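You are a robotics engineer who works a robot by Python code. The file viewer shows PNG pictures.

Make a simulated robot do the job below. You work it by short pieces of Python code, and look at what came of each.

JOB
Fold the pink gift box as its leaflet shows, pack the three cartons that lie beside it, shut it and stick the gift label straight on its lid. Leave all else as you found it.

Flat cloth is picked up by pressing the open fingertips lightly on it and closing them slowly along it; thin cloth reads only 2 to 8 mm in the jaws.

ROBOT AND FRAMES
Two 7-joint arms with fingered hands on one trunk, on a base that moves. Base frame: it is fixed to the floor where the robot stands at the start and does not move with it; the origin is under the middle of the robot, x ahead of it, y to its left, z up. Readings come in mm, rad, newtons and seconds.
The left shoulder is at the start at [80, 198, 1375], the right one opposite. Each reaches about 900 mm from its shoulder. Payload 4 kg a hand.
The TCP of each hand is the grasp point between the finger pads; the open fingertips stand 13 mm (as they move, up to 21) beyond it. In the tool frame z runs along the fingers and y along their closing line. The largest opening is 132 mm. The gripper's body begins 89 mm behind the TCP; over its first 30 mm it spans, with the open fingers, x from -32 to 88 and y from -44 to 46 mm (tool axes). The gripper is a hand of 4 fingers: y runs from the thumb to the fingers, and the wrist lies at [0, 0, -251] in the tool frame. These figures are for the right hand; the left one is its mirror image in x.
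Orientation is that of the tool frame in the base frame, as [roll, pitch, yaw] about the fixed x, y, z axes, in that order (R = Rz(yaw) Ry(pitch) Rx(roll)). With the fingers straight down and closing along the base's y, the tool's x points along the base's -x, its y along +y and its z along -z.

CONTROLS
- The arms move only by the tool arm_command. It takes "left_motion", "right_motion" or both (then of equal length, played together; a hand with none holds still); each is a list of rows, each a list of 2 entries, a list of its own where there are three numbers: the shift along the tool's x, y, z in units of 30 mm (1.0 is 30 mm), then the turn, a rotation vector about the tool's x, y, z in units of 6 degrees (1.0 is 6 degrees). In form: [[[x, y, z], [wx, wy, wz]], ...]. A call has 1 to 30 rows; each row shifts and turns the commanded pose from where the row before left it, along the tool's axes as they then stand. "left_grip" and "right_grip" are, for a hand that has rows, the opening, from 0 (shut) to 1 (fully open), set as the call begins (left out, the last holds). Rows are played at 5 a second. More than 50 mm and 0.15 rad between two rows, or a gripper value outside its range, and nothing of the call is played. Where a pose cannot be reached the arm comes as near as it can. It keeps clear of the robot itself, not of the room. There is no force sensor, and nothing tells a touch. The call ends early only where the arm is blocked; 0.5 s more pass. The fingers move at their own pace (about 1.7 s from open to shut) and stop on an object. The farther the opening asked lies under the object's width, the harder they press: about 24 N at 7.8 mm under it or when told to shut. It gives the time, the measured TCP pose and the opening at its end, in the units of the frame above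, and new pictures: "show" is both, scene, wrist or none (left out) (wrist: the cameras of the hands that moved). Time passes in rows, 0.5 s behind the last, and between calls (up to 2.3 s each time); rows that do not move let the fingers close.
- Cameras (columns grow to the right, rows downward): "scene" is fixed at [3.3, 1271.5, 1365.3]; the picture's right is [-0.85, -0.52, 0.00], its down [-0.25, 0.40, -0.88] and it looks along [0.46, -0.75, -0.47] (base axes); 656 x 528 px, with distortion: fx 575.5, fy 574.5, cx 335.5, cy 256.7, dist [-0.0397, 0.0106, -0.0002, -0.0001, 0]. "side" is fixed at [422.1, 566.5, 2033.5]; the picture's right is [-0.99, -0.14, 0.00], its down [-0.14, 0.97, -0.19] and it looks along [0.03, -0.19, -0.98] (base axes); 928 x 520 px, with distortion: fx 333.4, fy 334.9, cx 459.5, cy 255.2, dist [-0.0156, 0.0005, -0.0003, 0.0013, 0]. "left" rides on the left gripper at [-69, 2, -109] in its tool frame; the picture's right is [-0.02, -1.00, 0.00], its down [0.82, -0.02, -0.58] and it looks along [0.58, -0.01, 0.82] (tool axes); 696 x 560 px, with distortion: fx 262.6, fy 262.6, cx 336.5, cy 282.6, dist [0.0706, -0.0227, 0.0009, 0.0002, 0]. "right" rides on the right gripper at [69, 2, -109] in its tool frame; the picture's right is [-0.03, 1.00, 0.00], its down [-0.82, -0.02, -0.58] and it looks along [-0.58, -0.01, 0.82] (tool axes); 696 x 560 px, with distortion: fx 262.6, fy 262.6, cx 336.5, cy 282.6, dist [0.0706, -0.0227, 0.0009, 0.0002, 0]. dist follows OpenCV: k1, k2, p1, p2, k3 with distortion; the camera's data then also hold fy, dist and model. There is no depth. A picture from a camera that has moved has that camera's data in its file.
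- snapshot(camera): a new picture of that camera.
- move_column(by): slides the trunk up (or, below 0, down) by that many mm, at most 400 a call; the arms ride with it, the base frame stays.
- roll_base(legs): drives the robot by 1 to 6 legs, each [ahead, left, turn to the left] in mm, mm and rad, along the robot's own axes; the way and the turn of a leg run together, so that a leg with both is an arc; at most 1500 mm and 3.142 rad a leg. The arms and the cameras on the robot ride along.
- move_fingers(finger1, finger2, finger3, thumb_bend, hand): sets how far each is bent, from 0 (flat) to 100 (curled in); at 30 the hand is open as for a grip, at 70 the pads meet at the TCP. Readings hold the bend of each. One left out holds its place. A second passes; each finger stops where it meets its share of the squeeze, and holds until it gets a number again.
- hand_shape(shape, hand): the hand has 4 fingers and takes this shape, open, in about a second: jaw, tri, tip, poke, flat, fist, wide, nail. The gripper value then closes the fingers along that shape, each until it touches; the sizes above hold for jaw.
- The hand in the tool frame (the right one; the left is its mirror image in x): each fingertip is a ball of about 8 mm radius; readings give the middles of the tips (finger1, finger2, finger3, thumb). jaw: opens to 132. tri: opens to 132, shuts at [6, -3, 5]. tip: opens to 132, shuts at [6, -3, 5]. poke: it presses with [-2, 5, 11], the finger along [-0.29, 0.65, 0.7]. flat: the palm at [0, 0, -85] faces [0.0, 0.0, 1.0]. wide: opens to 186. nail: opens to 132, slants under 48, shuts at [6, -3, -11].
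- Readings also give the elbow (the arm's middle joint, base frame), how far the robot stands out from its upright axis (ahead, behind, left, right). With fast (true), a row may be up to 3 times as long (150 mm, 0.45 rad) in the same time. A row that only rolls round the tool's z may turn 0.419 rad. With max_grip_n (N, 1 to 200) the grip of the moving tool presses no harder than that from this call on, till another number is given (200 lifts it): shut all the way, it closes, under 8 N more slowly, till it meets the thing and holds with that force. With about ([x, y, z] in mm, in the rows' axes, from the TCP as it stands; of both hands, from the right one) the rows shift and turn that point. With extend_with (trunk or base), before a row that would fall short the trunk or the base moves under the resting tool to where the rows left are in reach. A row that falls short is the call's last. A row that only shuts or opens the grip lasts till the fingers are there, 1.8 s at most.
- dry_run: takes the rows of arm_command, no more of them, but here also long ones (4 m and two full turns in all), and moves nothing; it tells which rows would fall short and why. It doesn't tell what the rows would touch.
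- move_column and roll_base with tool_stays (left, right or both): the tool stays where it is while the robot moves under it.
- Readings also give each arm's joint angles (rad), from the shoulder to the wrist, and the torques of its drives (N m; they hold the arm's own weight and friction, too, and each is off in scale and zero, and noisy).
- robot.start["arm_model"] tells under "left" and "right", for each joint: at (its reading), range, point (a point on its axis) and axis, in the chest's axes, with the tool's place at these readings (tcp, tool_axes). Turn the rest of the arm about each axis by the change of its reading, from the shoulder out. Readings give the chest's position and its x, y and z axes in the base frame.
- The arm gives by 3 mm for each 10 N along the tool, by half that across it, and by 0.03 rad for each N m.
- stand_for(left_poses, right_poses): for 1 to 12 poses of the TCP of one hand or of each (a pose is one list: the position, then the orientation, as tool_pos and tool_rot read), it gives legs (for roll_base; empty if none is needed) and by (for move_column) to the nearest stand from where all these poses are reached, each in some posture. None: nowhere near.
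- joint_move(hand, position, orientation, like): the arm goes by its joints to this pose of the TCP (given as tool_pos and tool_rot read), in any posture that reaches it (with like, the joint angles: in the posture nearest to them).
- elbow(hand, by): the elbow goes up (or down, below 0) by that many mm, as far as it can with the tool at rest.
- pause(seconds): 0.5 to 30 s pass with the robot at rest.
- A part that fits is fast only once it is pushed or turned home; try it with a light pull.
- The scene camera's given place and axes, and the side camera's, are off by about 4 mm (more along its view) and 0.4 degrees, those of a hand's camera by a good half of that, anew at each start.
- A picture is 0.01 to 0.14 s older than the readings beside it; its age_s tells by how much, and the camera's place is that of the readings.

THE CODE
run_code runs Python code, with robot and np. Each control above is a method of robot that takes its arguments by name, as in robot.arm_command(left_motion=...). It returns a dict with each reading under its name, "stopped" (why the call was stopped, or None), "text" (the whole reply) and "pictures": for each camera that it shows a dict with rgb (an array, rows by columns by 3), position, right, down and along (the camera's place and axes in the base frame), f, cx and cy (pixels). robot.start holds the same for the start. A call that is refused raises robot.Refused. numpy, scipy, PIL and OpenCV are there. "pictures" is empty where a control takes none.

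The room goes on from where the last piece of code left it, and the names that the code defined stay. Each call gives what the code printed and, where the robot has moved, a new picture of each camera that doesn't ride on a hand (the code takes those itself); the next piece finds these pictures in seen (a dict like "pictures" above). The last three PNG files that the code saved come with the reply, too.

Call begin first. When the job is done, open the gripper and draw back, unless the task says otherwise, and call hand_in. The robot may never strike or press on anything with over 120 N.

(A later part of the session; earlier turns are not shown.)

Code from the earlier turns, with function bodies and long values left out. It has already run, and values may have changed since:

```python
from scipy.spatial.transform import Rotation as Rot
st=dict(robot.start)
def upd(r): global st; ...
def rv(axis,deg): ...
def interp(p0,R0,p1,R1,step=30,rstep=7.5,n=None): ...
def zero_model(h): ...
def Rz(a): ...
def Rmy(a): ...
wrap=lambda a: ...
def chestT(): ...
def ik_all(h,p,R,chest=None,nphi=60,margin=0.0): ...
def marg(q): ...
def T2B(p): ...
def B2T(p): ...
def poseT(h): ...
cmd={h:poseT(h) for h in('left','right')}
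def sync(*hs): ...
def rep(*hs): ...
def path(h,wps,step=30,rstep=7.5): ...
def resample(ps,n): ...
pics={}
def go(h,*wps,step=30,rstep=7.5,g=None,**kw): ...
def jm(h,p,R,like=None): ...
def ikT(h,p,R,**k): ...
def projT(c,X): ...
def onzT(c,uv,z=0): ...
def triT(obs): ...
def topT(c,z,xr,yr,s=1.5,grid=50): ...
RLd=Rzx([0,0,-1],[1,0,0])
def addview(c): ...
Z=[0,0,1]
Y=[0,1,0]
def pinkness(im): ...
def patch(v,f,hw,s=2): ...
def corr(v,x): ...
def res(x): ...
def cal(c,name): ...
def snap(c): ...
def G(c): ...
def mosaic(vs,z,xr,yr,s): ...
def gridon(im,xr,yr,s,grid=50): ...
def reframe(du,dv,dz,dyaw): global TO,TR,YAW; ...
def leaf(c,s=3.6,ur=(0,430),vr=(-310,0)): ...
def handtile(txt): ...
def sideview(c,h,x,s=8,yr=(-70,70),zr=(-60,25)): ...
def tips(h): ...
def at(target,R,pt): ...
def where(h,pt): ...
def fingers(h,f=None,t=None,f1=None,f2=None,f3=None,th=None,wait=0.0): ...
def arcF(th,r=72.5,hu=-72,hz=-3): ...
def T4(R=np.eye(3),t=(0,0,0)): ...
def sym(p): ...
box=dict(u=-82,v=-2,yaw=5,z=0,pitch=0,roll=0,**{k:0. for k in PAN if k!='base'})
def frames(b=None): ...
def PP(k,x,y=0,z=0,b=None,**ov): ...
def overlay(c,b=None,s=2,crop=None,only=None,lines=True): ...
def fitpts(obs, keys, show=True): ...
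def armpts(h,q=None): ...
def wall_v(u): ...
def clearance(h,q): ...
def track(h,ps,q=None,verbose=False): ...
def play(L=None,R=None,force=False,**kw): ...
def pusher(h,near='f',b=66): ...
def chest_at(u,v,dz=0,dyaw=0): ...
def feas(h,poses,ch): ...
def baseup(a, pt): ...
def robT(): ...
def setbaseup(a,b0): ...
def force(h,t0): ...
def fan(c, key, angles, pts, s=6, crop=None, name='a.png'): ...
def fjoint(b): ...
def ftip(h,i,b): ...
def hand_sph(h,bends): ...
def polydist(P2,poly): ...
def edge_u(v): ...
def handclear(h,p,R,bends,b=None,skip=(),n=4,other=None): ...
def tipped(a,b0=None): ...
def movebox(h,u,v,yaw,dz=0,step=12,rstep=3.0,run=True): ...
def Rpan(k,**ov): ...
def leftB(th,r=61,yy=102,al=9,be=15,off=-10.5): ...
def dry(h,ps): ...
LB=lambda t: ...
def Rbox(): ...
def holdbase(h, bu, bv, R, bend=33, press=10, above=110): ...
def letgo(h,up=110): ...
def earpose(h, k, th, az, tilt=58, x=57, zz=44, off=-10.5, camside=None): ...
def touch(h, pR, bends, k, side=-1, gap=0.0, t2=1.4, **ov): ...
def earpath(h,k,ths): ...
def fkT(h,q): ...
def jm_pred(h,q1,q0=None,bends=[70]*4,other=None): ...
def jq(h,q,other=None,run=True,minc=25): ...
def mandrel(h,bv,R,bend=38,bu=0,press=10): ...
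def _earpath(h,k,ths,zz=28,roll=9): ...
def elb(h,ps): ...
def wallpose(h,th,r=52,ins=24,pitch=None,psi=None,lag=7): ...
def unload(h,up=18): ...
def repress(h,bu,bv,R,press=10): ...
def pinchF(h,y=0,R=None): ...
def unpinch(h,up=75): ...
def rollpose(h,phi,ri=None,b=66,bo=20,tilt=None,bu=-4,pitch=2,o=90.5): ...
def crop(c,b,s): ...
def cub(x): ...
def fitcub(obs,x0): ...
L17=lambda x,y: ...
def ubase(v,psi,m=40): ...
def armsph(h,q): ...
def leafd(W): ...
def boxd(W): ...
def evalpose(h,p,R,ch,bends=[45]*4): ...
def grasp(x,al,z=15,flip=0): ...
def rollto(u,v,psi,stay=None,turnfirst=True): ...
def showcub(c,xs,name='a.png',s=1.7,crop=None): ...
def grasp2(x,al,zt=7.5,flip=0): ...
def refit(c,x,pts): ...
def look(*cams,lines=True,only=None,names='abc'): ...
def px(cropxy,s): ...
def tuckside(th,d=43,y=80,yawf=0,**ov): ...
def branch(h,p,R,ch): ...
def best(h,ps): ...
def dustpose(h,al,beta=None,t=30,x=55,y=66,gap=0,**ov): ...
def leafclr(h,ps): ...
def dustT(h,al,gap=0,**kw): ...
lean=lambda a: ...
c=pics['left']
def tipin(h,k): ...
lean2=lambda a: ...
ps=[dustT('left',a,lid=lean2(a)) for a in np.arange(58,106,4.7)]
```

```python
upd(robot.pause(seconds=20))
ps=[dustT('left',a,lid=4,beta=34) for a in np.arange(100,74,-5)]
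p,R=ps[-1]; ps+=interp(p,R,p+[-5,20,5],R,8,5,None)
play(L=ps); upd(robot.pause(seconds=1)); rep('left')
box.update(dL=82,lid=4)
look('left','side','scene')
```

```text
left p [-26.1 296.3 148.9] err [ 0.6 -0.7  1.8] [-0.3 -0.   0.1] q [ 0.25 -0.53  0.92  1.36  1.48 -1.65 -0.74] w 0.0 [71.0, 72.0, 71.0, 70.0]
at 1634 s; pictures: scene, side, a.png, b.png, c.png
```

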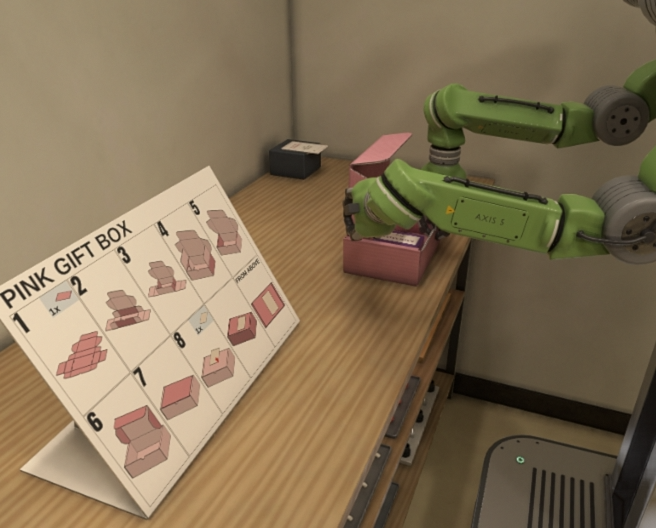

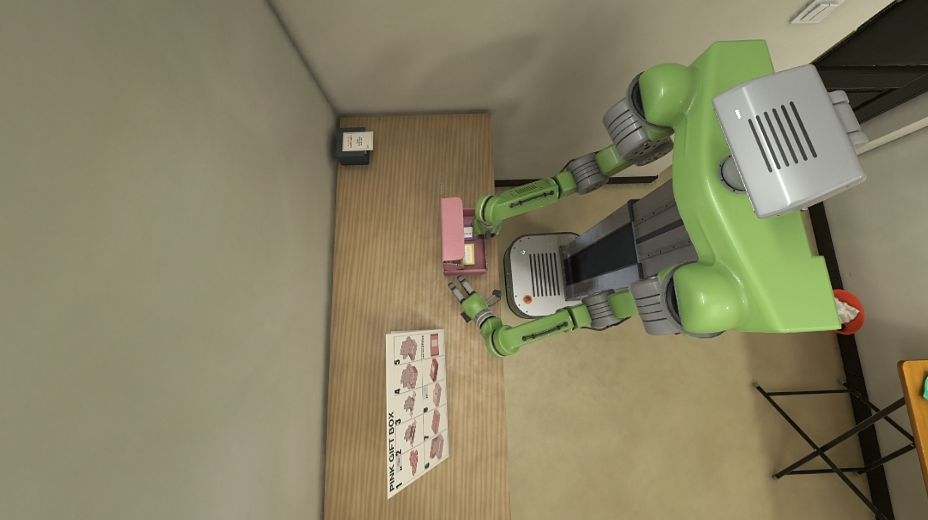

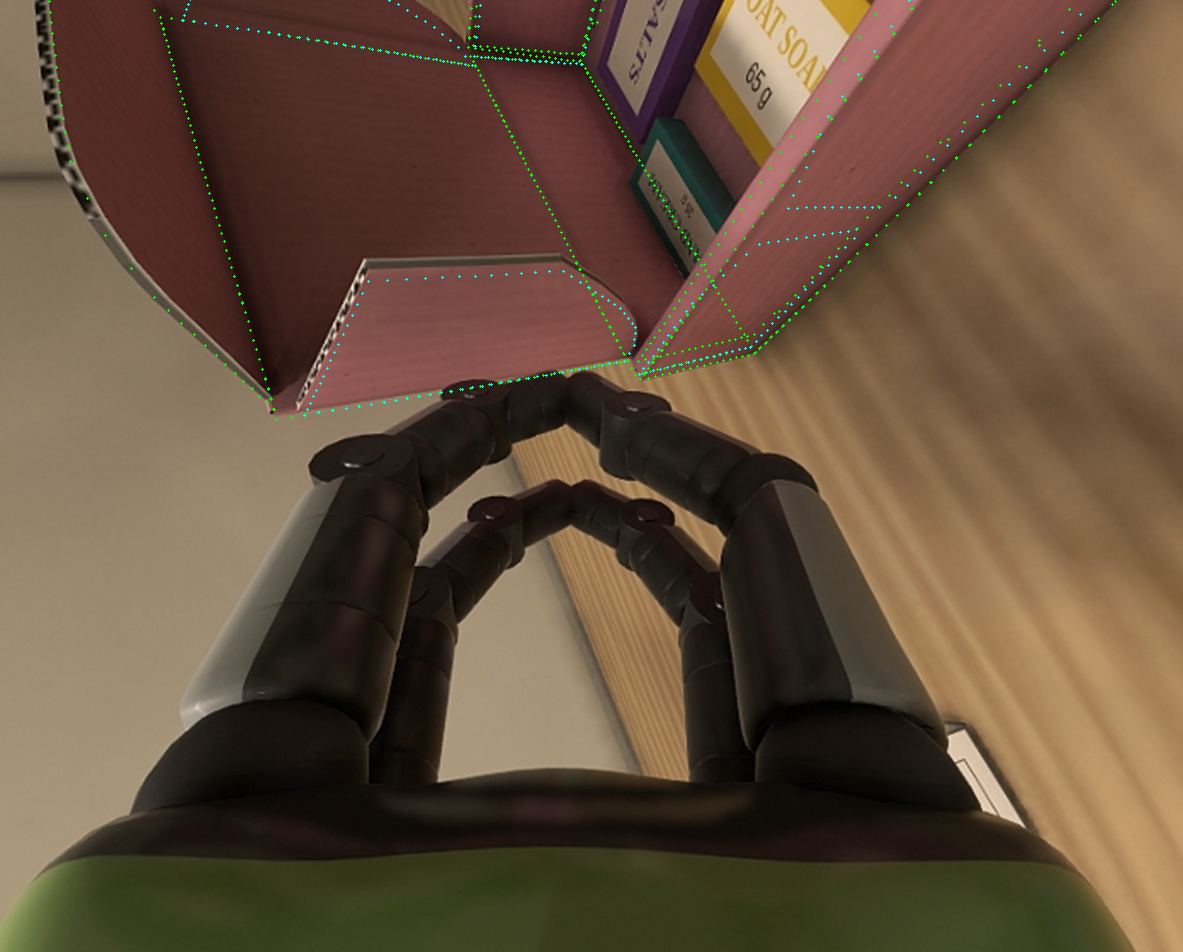

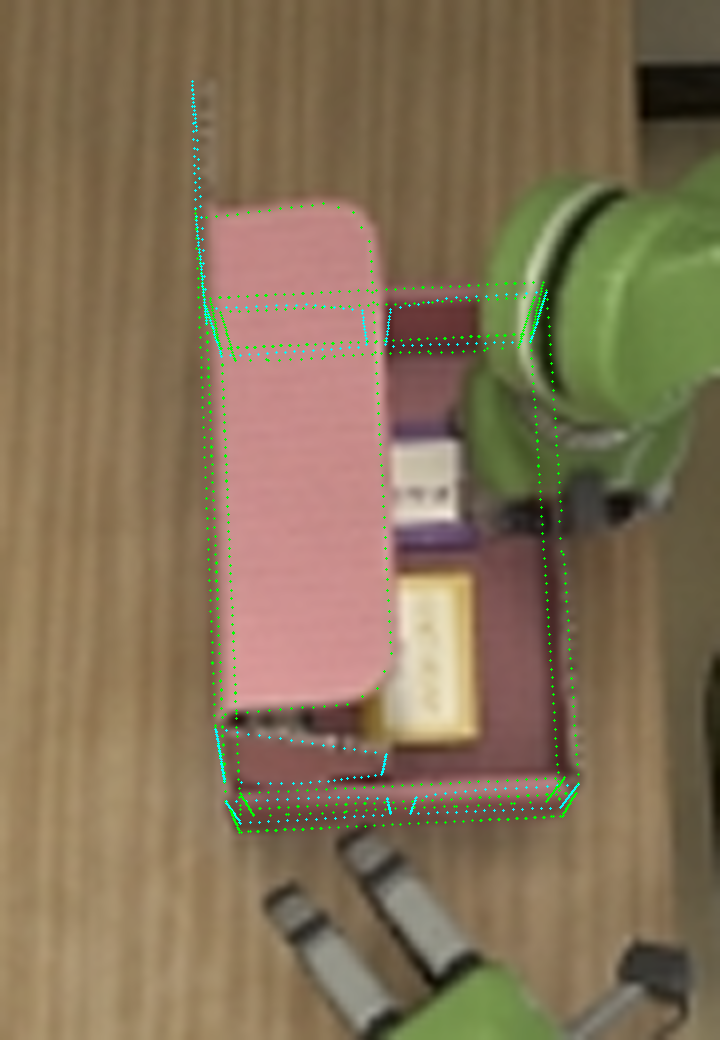

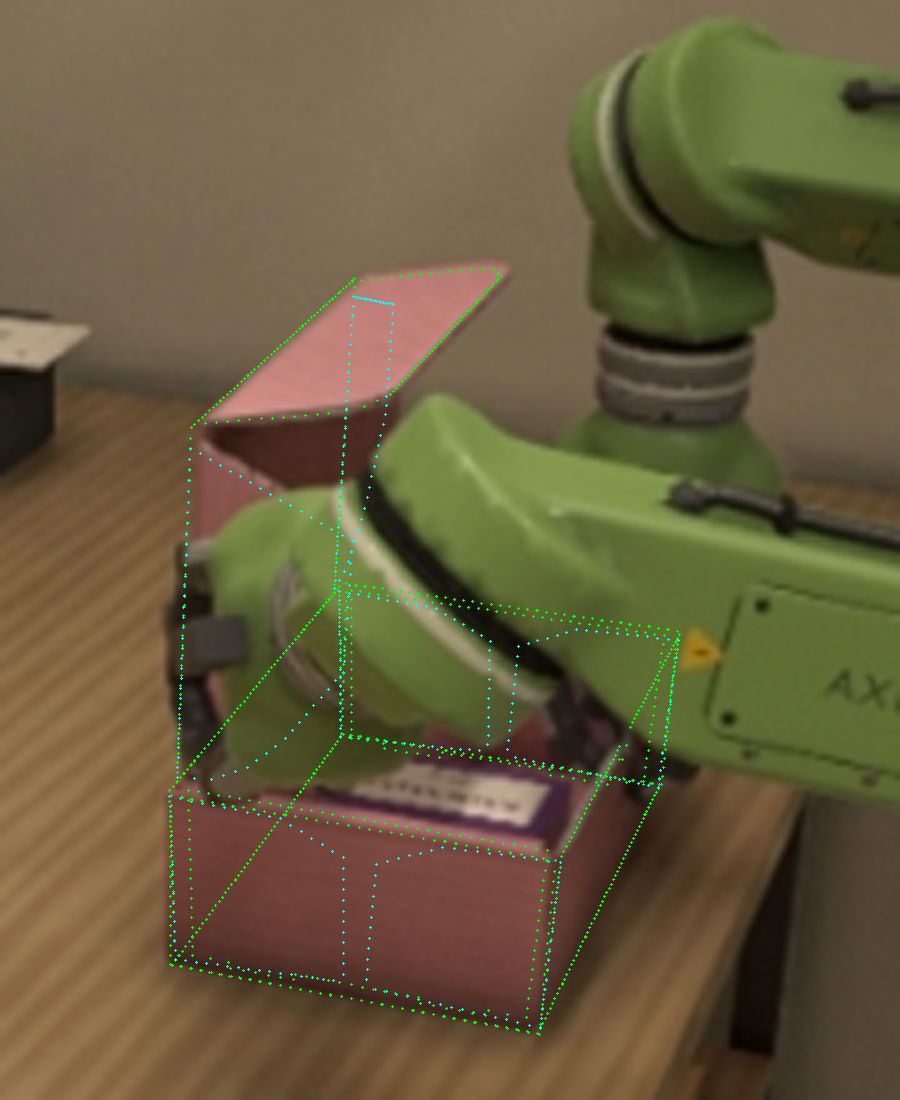

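```python
box.update(dL=83,lid=5.5)
p,R=cmd['right']; go('right',(p+[0,0,4],R),step=2); unpinch('right',up=70)
pB,RB=dustT('right',0,gap=10)
print(pB, best('right',[dustT('right',a) for a in (0,20,45,70,90,108)]))
ps=path('right',[([-120,-40,135],cmd['right'][1])],25,6); print(track('right',ps),elb('right',ps)); play(R=ps)
Rl=Rbox()@rv(Z,-90)@RLd; pL=PP('F',54,-30)
ps=path('left',[([-90,290,145],Rot.from_matrix(np.array([cmd['left'][1],Rl])).mean().as_matrix()),([-137,230,125],Rl),(pL+[0,0,65],Rl)],25,7)
print(len(ps),track('left',ps),elb('left',ps),best('left',ps))
print([handclear('left',p,R,[58]*4,n=1)[0] for p,R in ps]); dry('left',ps)
```

```text
[ 50.77 -30.22 144.4 ] [0.37, 0.33, 0.38, 0.56, 0.75, 0.87]
({'side': 300, 'back': 491, 'table': 263, 'leaf': 455}, array([ 0.12, -0.78,  1.67,  0.95,  0.87, -2.34, -2.4 ])) [np.float64(-0.79), np.float64(-0.81), np.float64(-0.81), np.float64(-0.81), np.float64(-0.8), np.float64(-0.78)]
23 ({'side': 524, 'back': 470, 'table': 198, 'leaf': 234}, array([-0.63, -0.42,  1.43,  0.84,  0.87, -2.34, -1.65])) [np.float64(-0.52), np.float64(-0.53), np.float64(-0.53), np.float64(-0.54), np.float64(-0.54), np.float64(-0.55), np.float64(-0.56), np.float64(-0.57), np.float64(-0.58), np.float64(-0.6), np.float64(-0.61), np.float64(-0.62), np.float64(-0.63), np.float64(-0.57), np.float64(-0.59), np.float64(-0.6), np.float64(-0.61), np.float64(-0.62), np.float64(-0.63), np.float64(-0.63), np.float64(-0.57), np.float64(-0.5), np.float64(-0.42)] [0.81, 0.79, 0.77, 0.76, 0.69, 0.61, 0.54, 0.47, 0.4, 0.34, 0.31, 0.29, 0.28, 0.28, 0.27, 0.27, 0.28, 0.28, 0.28, 0.29, 0.29, 0.29, 0.29]
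[(16, 'dL', 'tip0'), (14, 'dL', 'tip0'), (14, 'dL', 'tip0'), (18, 'dL', 'tip0'), (17, 'dL', 'tip1'), (13, 'dL', 'tip1'), (12, 'dL', 'tip1'), (15, 'dL', 'tip1'), (22, 'dL', 'tip1'), (30, 'dL', 'tip1'), (36, 'dL', 'tip2'), (29, 'dL', 'tip2'), (24, 'dL', 'tip2'), (20, 'dL', 'f2l2'), (15, 'dL', 'f2l1'), (9, 'dL', 'f2l1'), (2, 'dL', 'f2l1'), (8, 'dL', 'f2l1'), (20, 'dL', 'f3l1'), (20, 'dL', 'f3l1'), (26, 'dL', 'f3l1'), (30, 'tuck', 'palm'), (30, 'tuck', 'palm')]
every row is in reach
at 1640 s; pictures: scene, side
```

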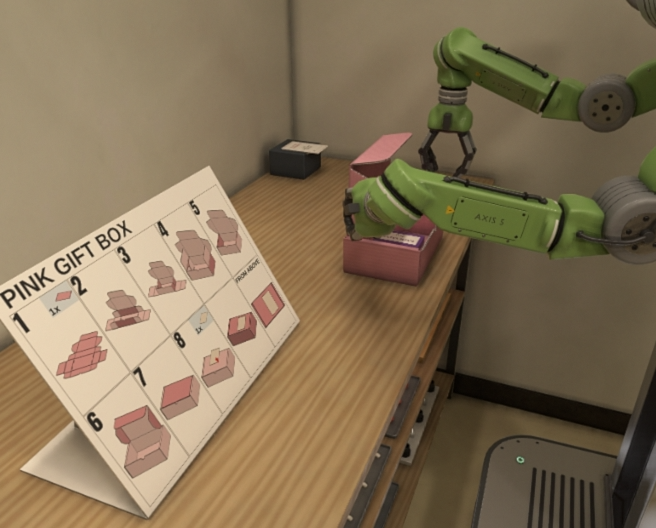

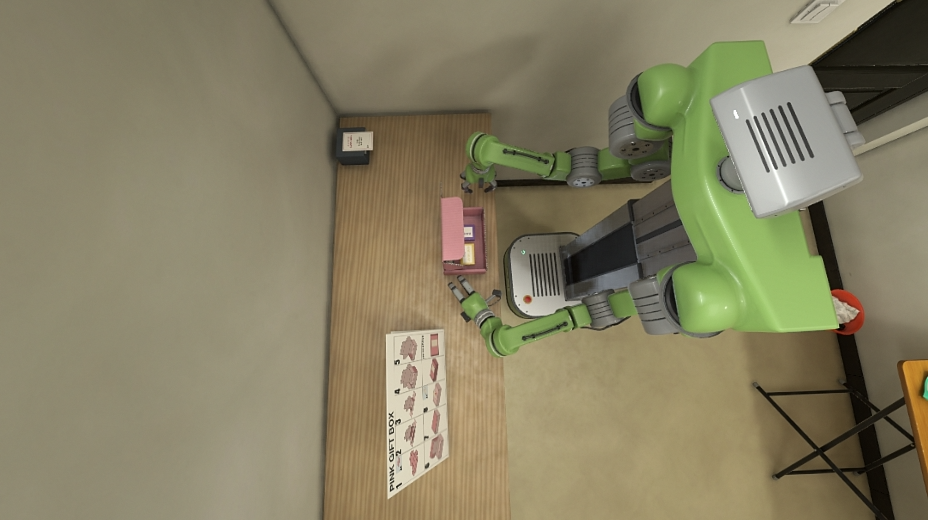

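```python
ps=path('left',[([-90,305,145],Rot.from_matrix(np.array([cmd['left'][1],Rl])).mean().as_matrix()),([-150,280,125],Rl),([-155,200,120],Rl),(pL+[0,0,62],Rl)],25,7)
print(len(ps),elb('left',ps),min(handclear('left',p,R,[70]*4,n=1)[0] for p,R in ps))
play(L=ps)
pinchF('left',-30)
p,R=cmd['left']; go('left',(p+[0,0,-5],R),step=2); rep('left')
box['lid']=5.5
pB,RB=dustT('right',0,gap=10); Rc=cmd['right'][1]
ps=path('right',[([-70,-95,140],Rot.from_matrix(np.array([Rc,RB])).mean().as_matrix()),([0,-100,150],RB),(pB+[0,-45,10],RB),(pB,RB)],22,7)
print(len(ps),track('right',ps),elb('right',ps),best('right',ps))
print([handclear('right',p,R,[70]*4,n=1)[0] for p,R in ps]); dry('right',ps[:30])
look('side')
```

```text
26 [np.float64(-0.52), np.float64(-0.52), np.float64(-0.53), np.float64(-0.53), np.float64(-0.53), np.float64(-0.54), np.float64(-0.55), np.float64(-0.56), np.float64(-0.57), np.float64(-0.59), np.float64(-0.61), np.float64(-0.63), np.float64(-0.66), np.float64(-0.61), np.float64(-0.64), np.float64(-0.68), np.float64(-0.71), np.float64(-0.74), np.float64(-0.78), np.float64(-0.81), np.float64(-0.77), np.float64(-0.72), np.float64(-0.67), np.float64(-0.62), np.float64(-0.52), np.float64(-0.42)] (27, 'dL', 'tip0')
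left p [-135.7  162.7   54.9] err [ 1.1 -1.4  0.9] [-0. -0. -0.] q [-0.63 -0.25  0.91  1.13  0.81 -2.24 -1.71] w 0.0 [71.0, 71.0, 71.0, 71.0]
left p [-135.5  161.7   53.9] err [ 1.3 -2.4  4.9] [-0.1 -0.3 -0.1] q [-0.63 -0.24  0.9   1.13  0.8  -2.24 -1.72] w 0.0 [71.0, 71.0, 71.0, 71.0]
22 ({'side': 54, 'back': 315, 'table': 191, 'leaf': 559}, array([ 0.46,  0.72,  0.29,  0.38,  1.82, -2.35, -1.1 ])) [np.float64(-0.62), np.float64(-0.5), np.float64(-0.44), np.float64(-0.34), np.float64(-0.22), np.float64(-0.11), np.float64(0.02), np.float64(0.11), np.float64(0.19), np.float64(0.27), np.float64(0.36), np.float64(0.42), np.float64(0.51), np.float64(0.55), np.float64(0.63), np.float64(0.65), np.float64(0.73), np.float64(0.83), np.float64(1.0), np.float64(0.89), np.float64(0.79), np.float64(0.72)] [0.15, 0.21, 0.12, 0.16, 0.11, 0.2, 0.11, 0.08, 0.14, 0.07, 0.01, 0.09, 0.15, 0.13, 0.14, 0.16, 0.22, 0.25, 0.33, 0.3, 0.32, 0.44]
[(60, 'tuck', 'palm'), (62, 'dR', 'f2l0'), (57, 'dR', 'f2l0'), (56, 'dR', 'f2l0'), (59, 'dR', 'f2l0'), (64, 'dR', 'f2l1'), (68, 'dR', 'f2l1'), (71, 'dR', 'f2l2'), (66, 'dR', 'tip2'), (61, 'dR', 'tip1'), (54, 'dR', 'tip1'), (48, 'dR', 'tip1'), (44, 'dR', 'tip1'), (42, 'dR', 'tip1'), (43, 'dR', 'tip1'), (41, 'wall', 'wrist'), (39, 'dR', 'tip0'), (29, 'dR', 'tip0'), (26, 'dR', 'tip0'), (16, 'dR', 'tip0'), (11, 'dR', 'f0l2'), (9, 'dR', 'f3l2')]
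every row is in reach
at 1653 s; pictures: scene, side, a.png
```

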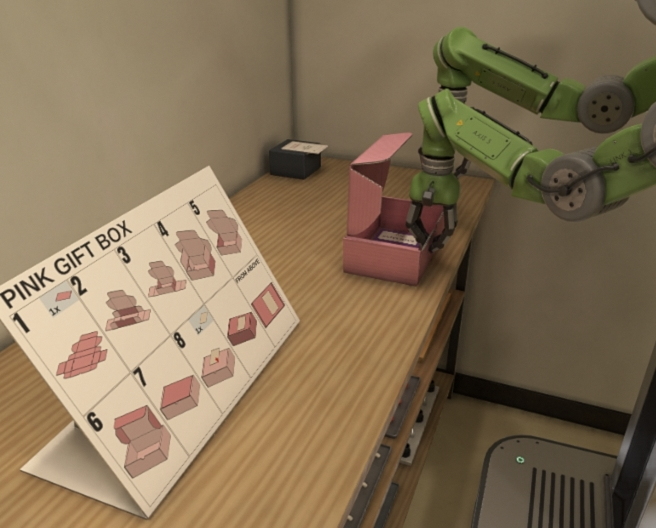

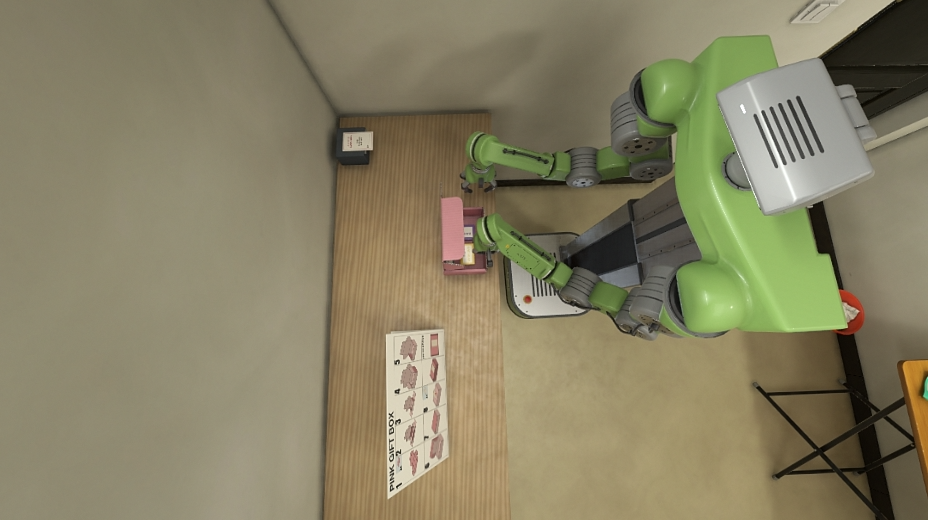

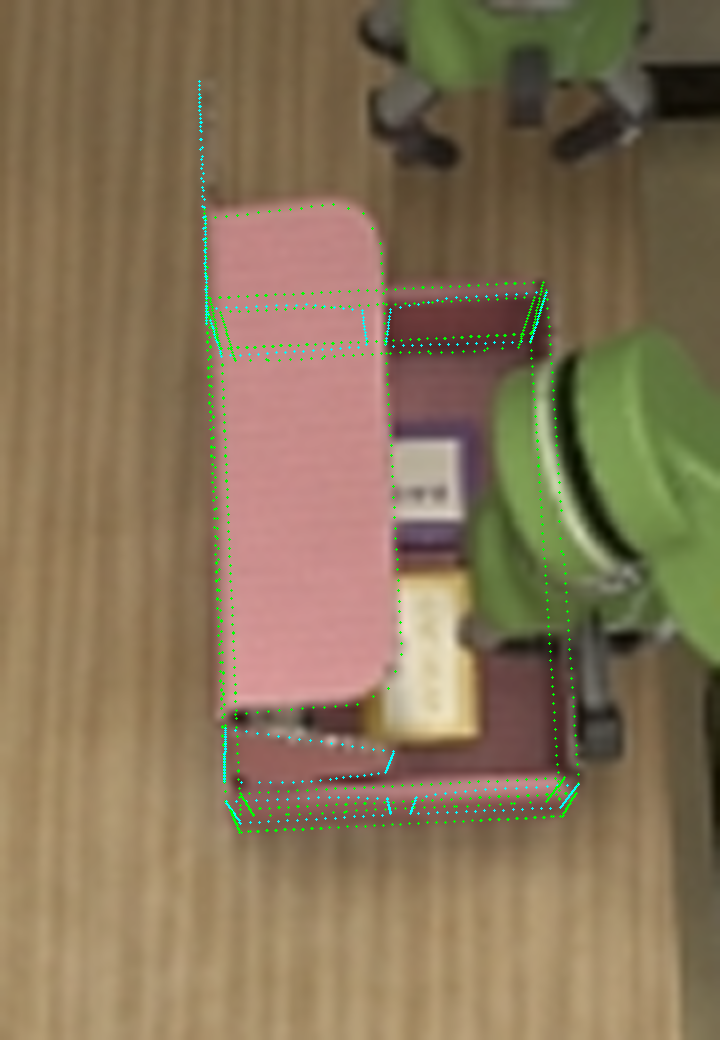

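```python
RB2=rv(Z,-15)@RB
ps=path('right',[([-70,-70,140],rv(Y,-8)@Rot.from_matrix(np.array([Rc,RB2])).mean().as_matrix()),([-5,-80,148],RB2),(pB+[3,-42,8],RB2),(pB+[3,-15,0],RB),(pB,RB)],22,7)
print(len(ps),track('right',ps),best('right',ps))
print([handclear('right',p,R,[66]*4,n=1)[0] for p,R in ps])
if dry('right',ps[:30]) and min(handclear('right',p,R,[66]*4,n=1)[0][0] for p,R in ps)>3:
    play(R=ps,rg=0); rep()
    look('right','side','scene')
```

```text
24 ({'side': 72, 'back': 313, 'table': 191, 'leaf': 559}, array([ 0.46,  0.73,  0.4 ,  0.17,  1.75, -2.27, -1.21])) [0.19, 0.19, 0.24, 0.2, 0.15, 0.23, 0.26, 0.22, 0.31, 0.31, 0.27, 0.27, 0.32, 0.38, 0.4, 0.43, 0.46, 0.51, 0.54, 0.58, 0.49, 0.49, 0.32, 0.44]
[(60, 'tuck', 'palm'), (59, 'dR', 'f2l1'), (54, 'dR', 'f2l1'), (52, 'dR', 'f2l1'), (54, 'dR', 'f2l1'), (56, 'dR', 'f2l1'), (57, 'dR', 'f2l1'), (57, 'dR', 'f2l2'), (53, 'dR', 'tip2'), (48, 'dR', 'tip2'), (45, 'dR', 'tip2'), (37, 'dR', 'tip1'), (31, 'dR', 'tip1'), (26, 'dR', 'tip1'), (23, 'dR', 'tip1'), (24, 'dR', 'tip1'), (27, 'dR', 'tip1'), (18, 'dR', 'tip0'), (13, 'dR', 'tip0'), (24, 'dR', 'tip0'), (19, 'dR', 'tip0'), (15, 'dR', 'f0l2'), (14, 'dR', 'f0l2'), (10, 'dR', 'tip3')]
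every row is in reach
left p [-135.3  161.3   53.6] err [ 1.4 -2.8  4.6] [-0.1 -0.3  0.1] q [-0.64 -0.34  1.16  0.98  0.8  -2.24 -1.71] w 0.0 [71.0, 71.0, 71.0, 71.0]
right p [ 50.4 -30.  145.2] err [-0.4  0.2  0.8] [-0.  -0.1 -0.1] q [ 0.46  0.64  0.63  0.1   1.8  -2.33 -1.13] w 0.0 [71.0, 71.0, 71.0, 70.0]
at 1658 s; pictures: scene, side, a.png, b.png, c.png
```

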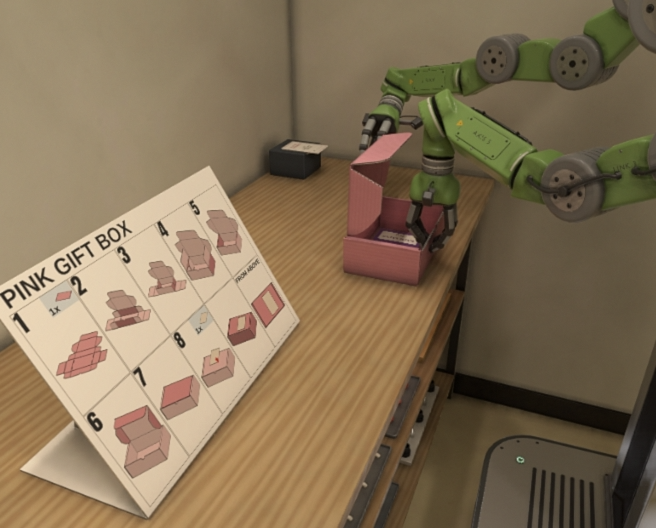

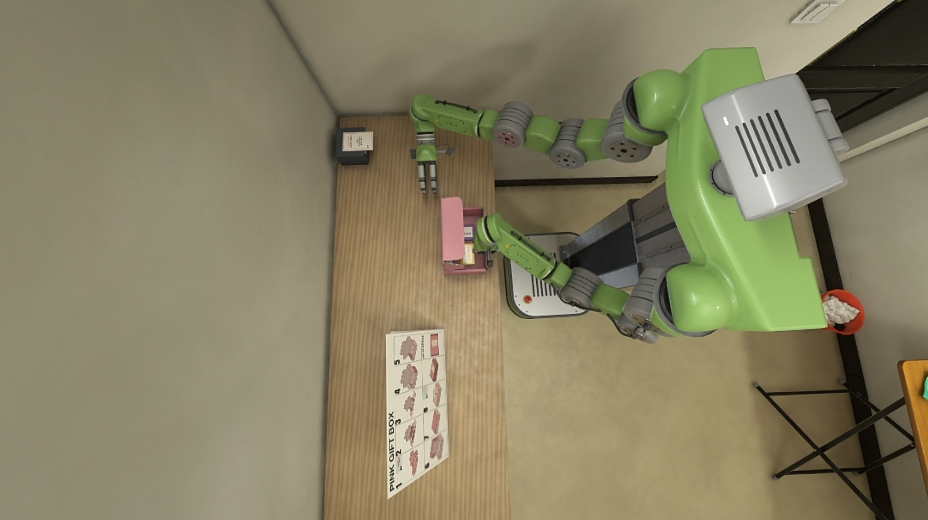

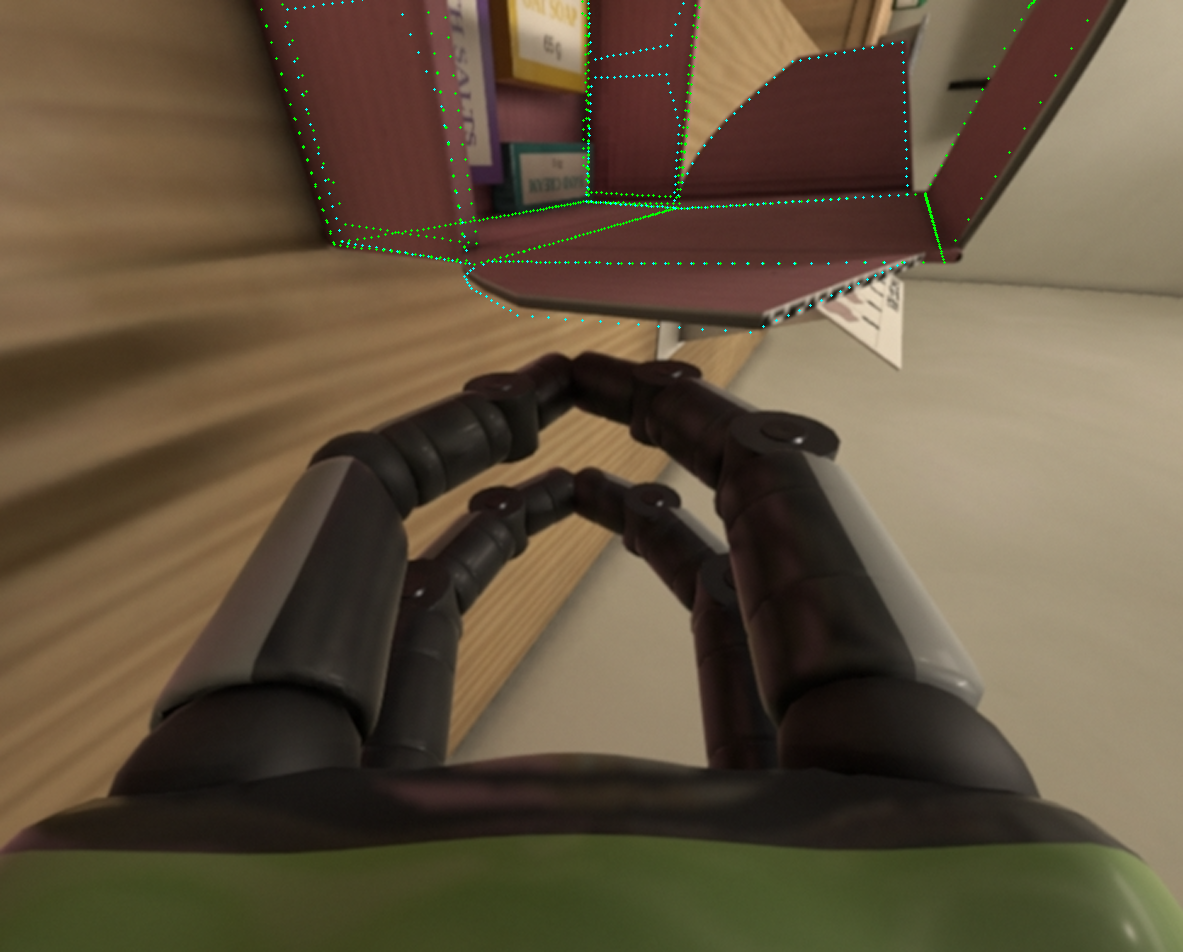

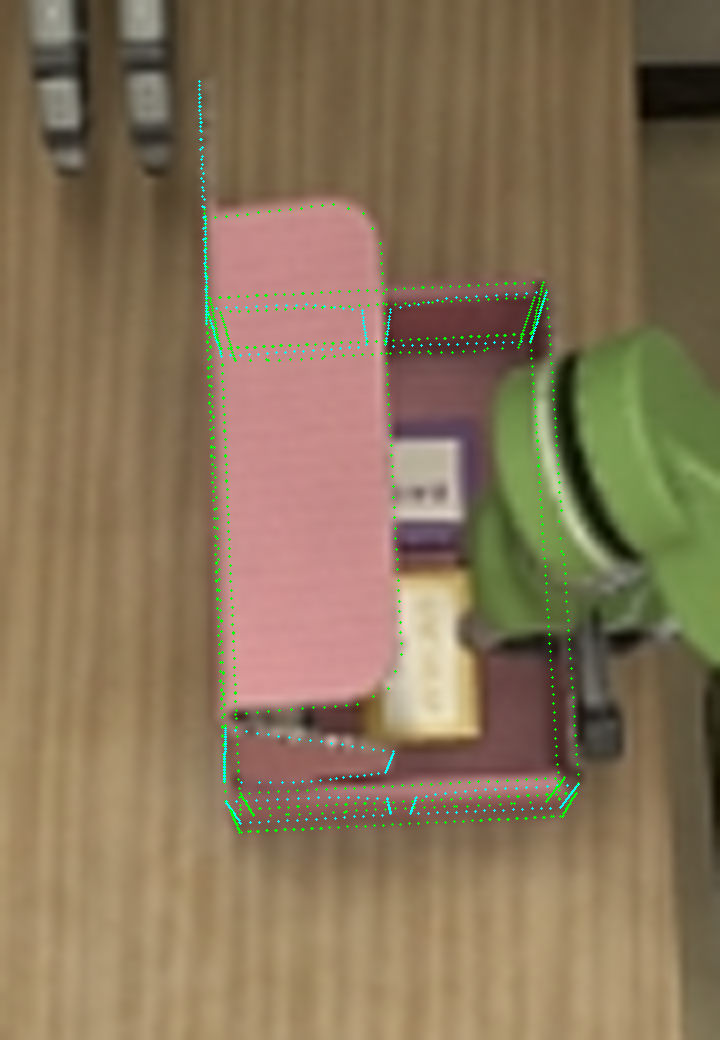

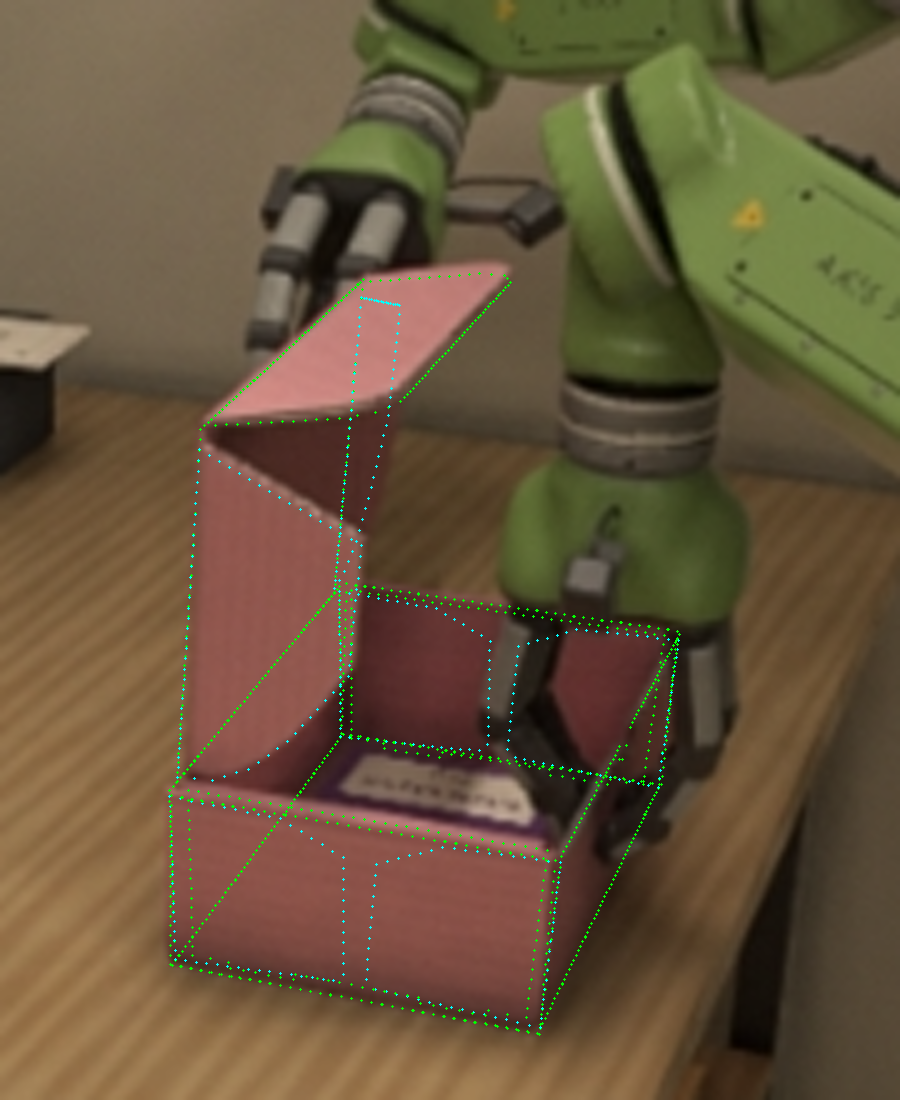

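```python
lean3=lambda a: float(np.interp(a,[0,22,55,90,110],[5.5,11,10,7,6]))
ps=[dustT('right',0,gap=4)]+[dustT('right',a,lid=lean3(a)) for a in np.arange(0,106,5)]
b=dict(box); b.update(dR=105,lid=6)
print(track('right',ps),elb('right',ps)[-3:],handclear('right',*ps[-1],[70]*4,b=b,other=(*cmd['left'],[70]*4)))
play(R=ps); rep(); t_d=st['time_s']
box.update(dR=105,lid=8)
look('right','side','scene')
```

```text
({'side': 115, 'back': 323, 'table': 184, 'leaf': 571}, array([ 0.5 , -0.75,  1.59,  0.7 ,  1.58, -1.74, -1.  ])) [np.float64(-0.6), np.float64(-0.68), np.float64(-0.75)] [(-1, 'dR', 'tip0'), (21, 'lid', 'tip1'), (30, 'tuck', 'f0l1'), (38, 'sR', 'f3l2')]
left p [-135.3  161.3   53.6] err [ 1.4 -2.8  4.6] [-0.  -0.3  0.1] q [-0.63 -0.34  1.16  0.96  0.79 -2.23 -1.72] w 0.0 [71.0, 71.0, 71.0, 70.0]
right p [-32.9  16.4 140.1] err [-0.6 -0.6  0.5] [-0.1  0.1 -0. ] q [ 0.5  -0.68  1.41  0.89  1.6  -1.8  -0.91] w 0.0 [71.0, 71.0, 71.0, 70.0]
at 1663 s; pictures: scene, side, a.png, b.png, c.png
```

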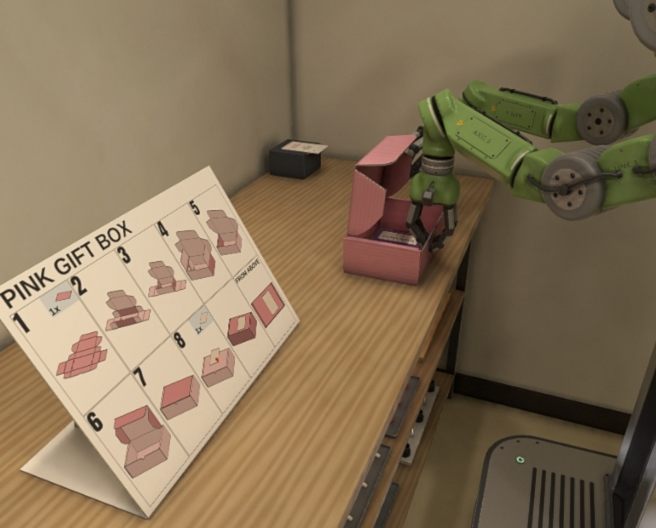

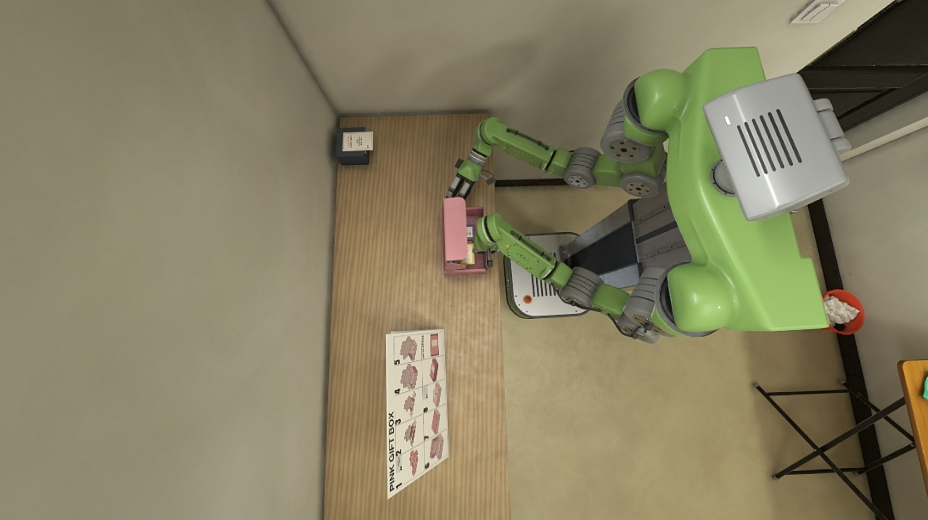

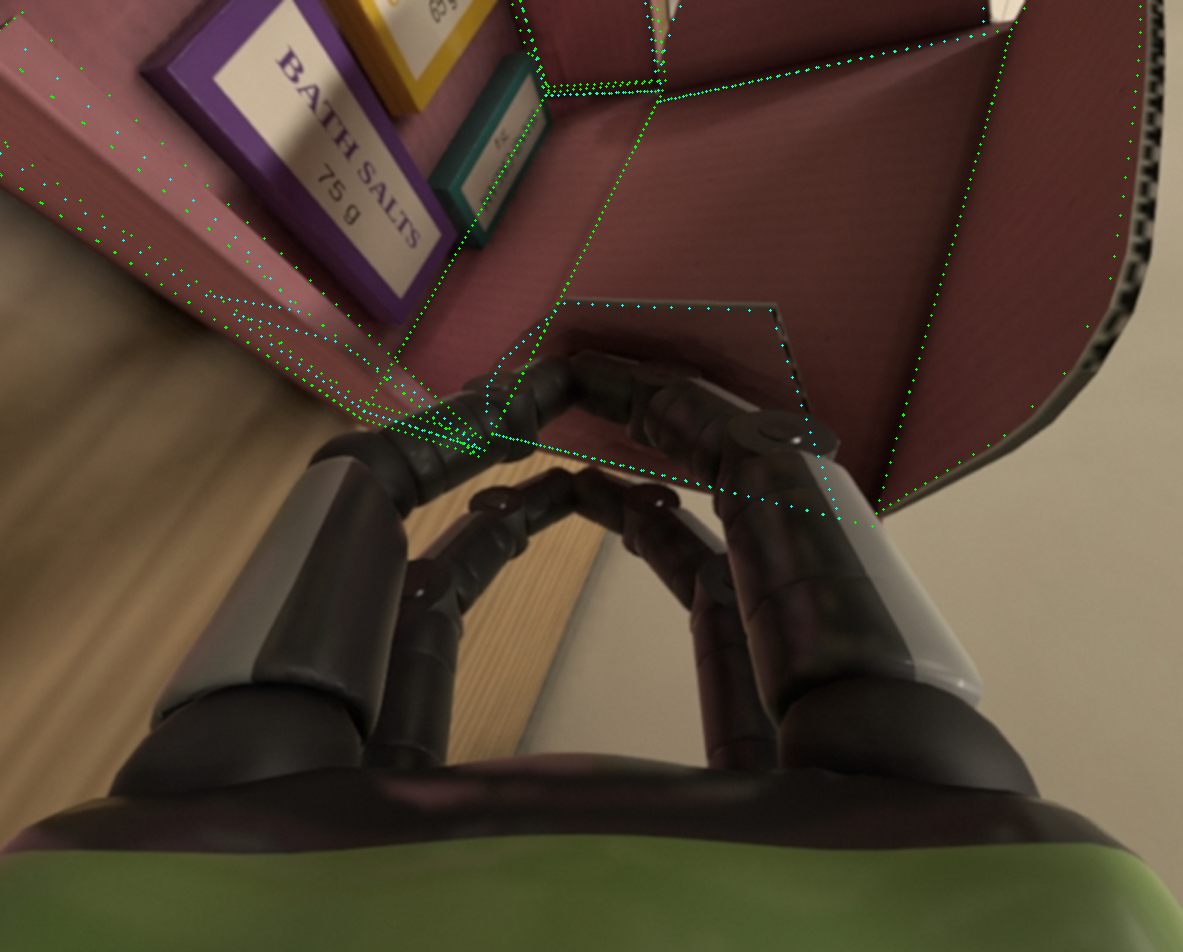

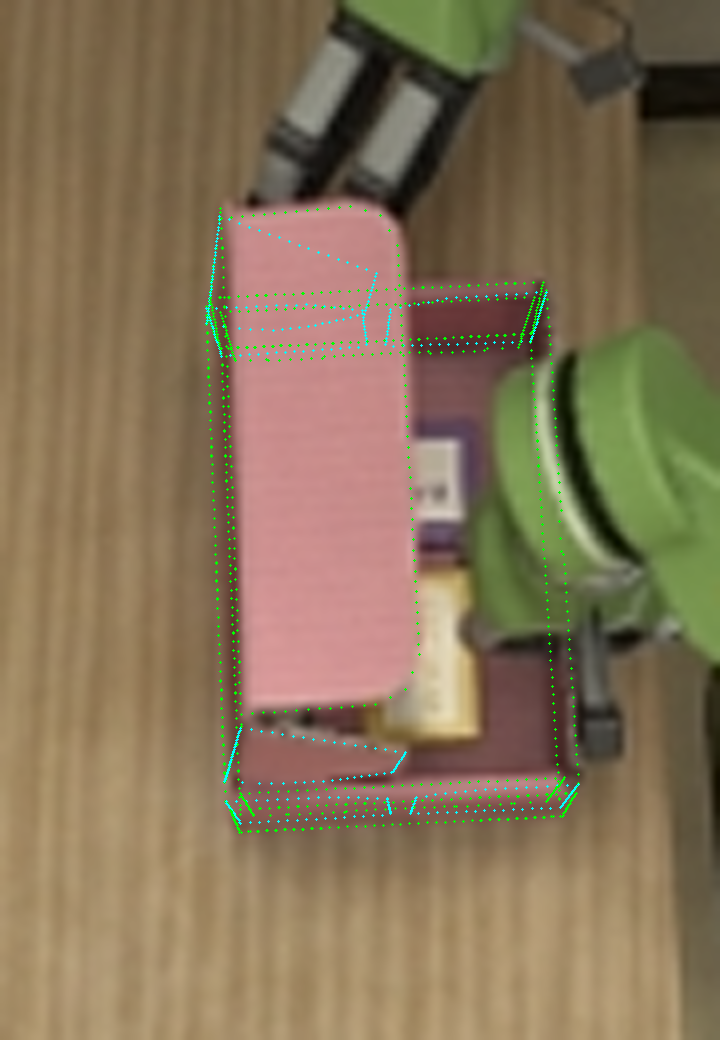

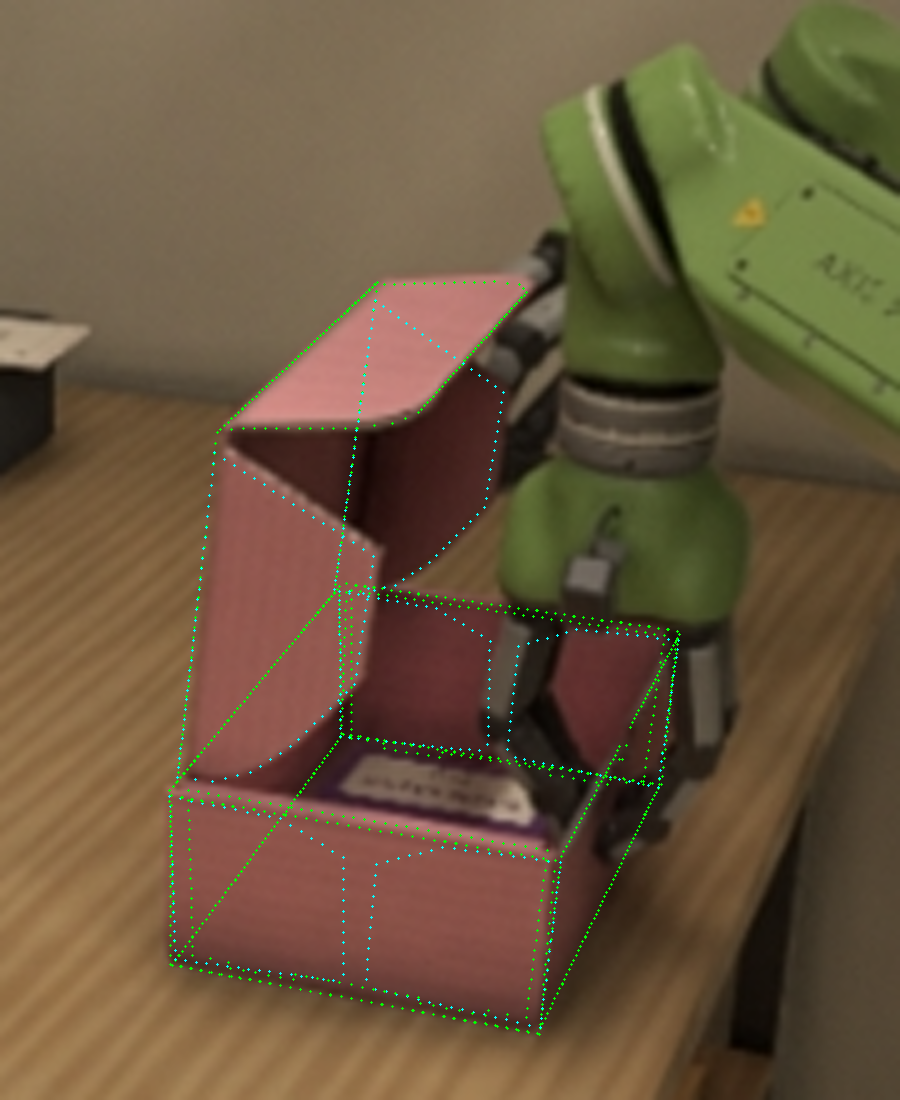

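```python
play(R=[dustT('right',107,lid=6,beta=35)])
upd(robot.pause(seconds=20))
ps=[dustT('right',a,lid=6,beta=30) for a in np.arange(100,74,-5)]
p,R=ps[-1]; ps+=interp(p,R,p+[5,-20,5],R,8,5,None)
play(R=ps); upd(robot.pause(seconds=1)); rep('right')
box.update(dR=83,lid=7)
look('right','side','scene')
```

```text
right p [-20.2 -29.2 145.1] err [-0.8 -0.1 -0.2] [ 0.2 -0.  -0. ] q [ 0.59 -0.42  1.34  0.67  1.71 -2.   -0.92] w 0.0 [71.0, 71.0, 71.0, 70.0]
at 1687 s; pictures: scene, side, a.png, b.png, c.png
```

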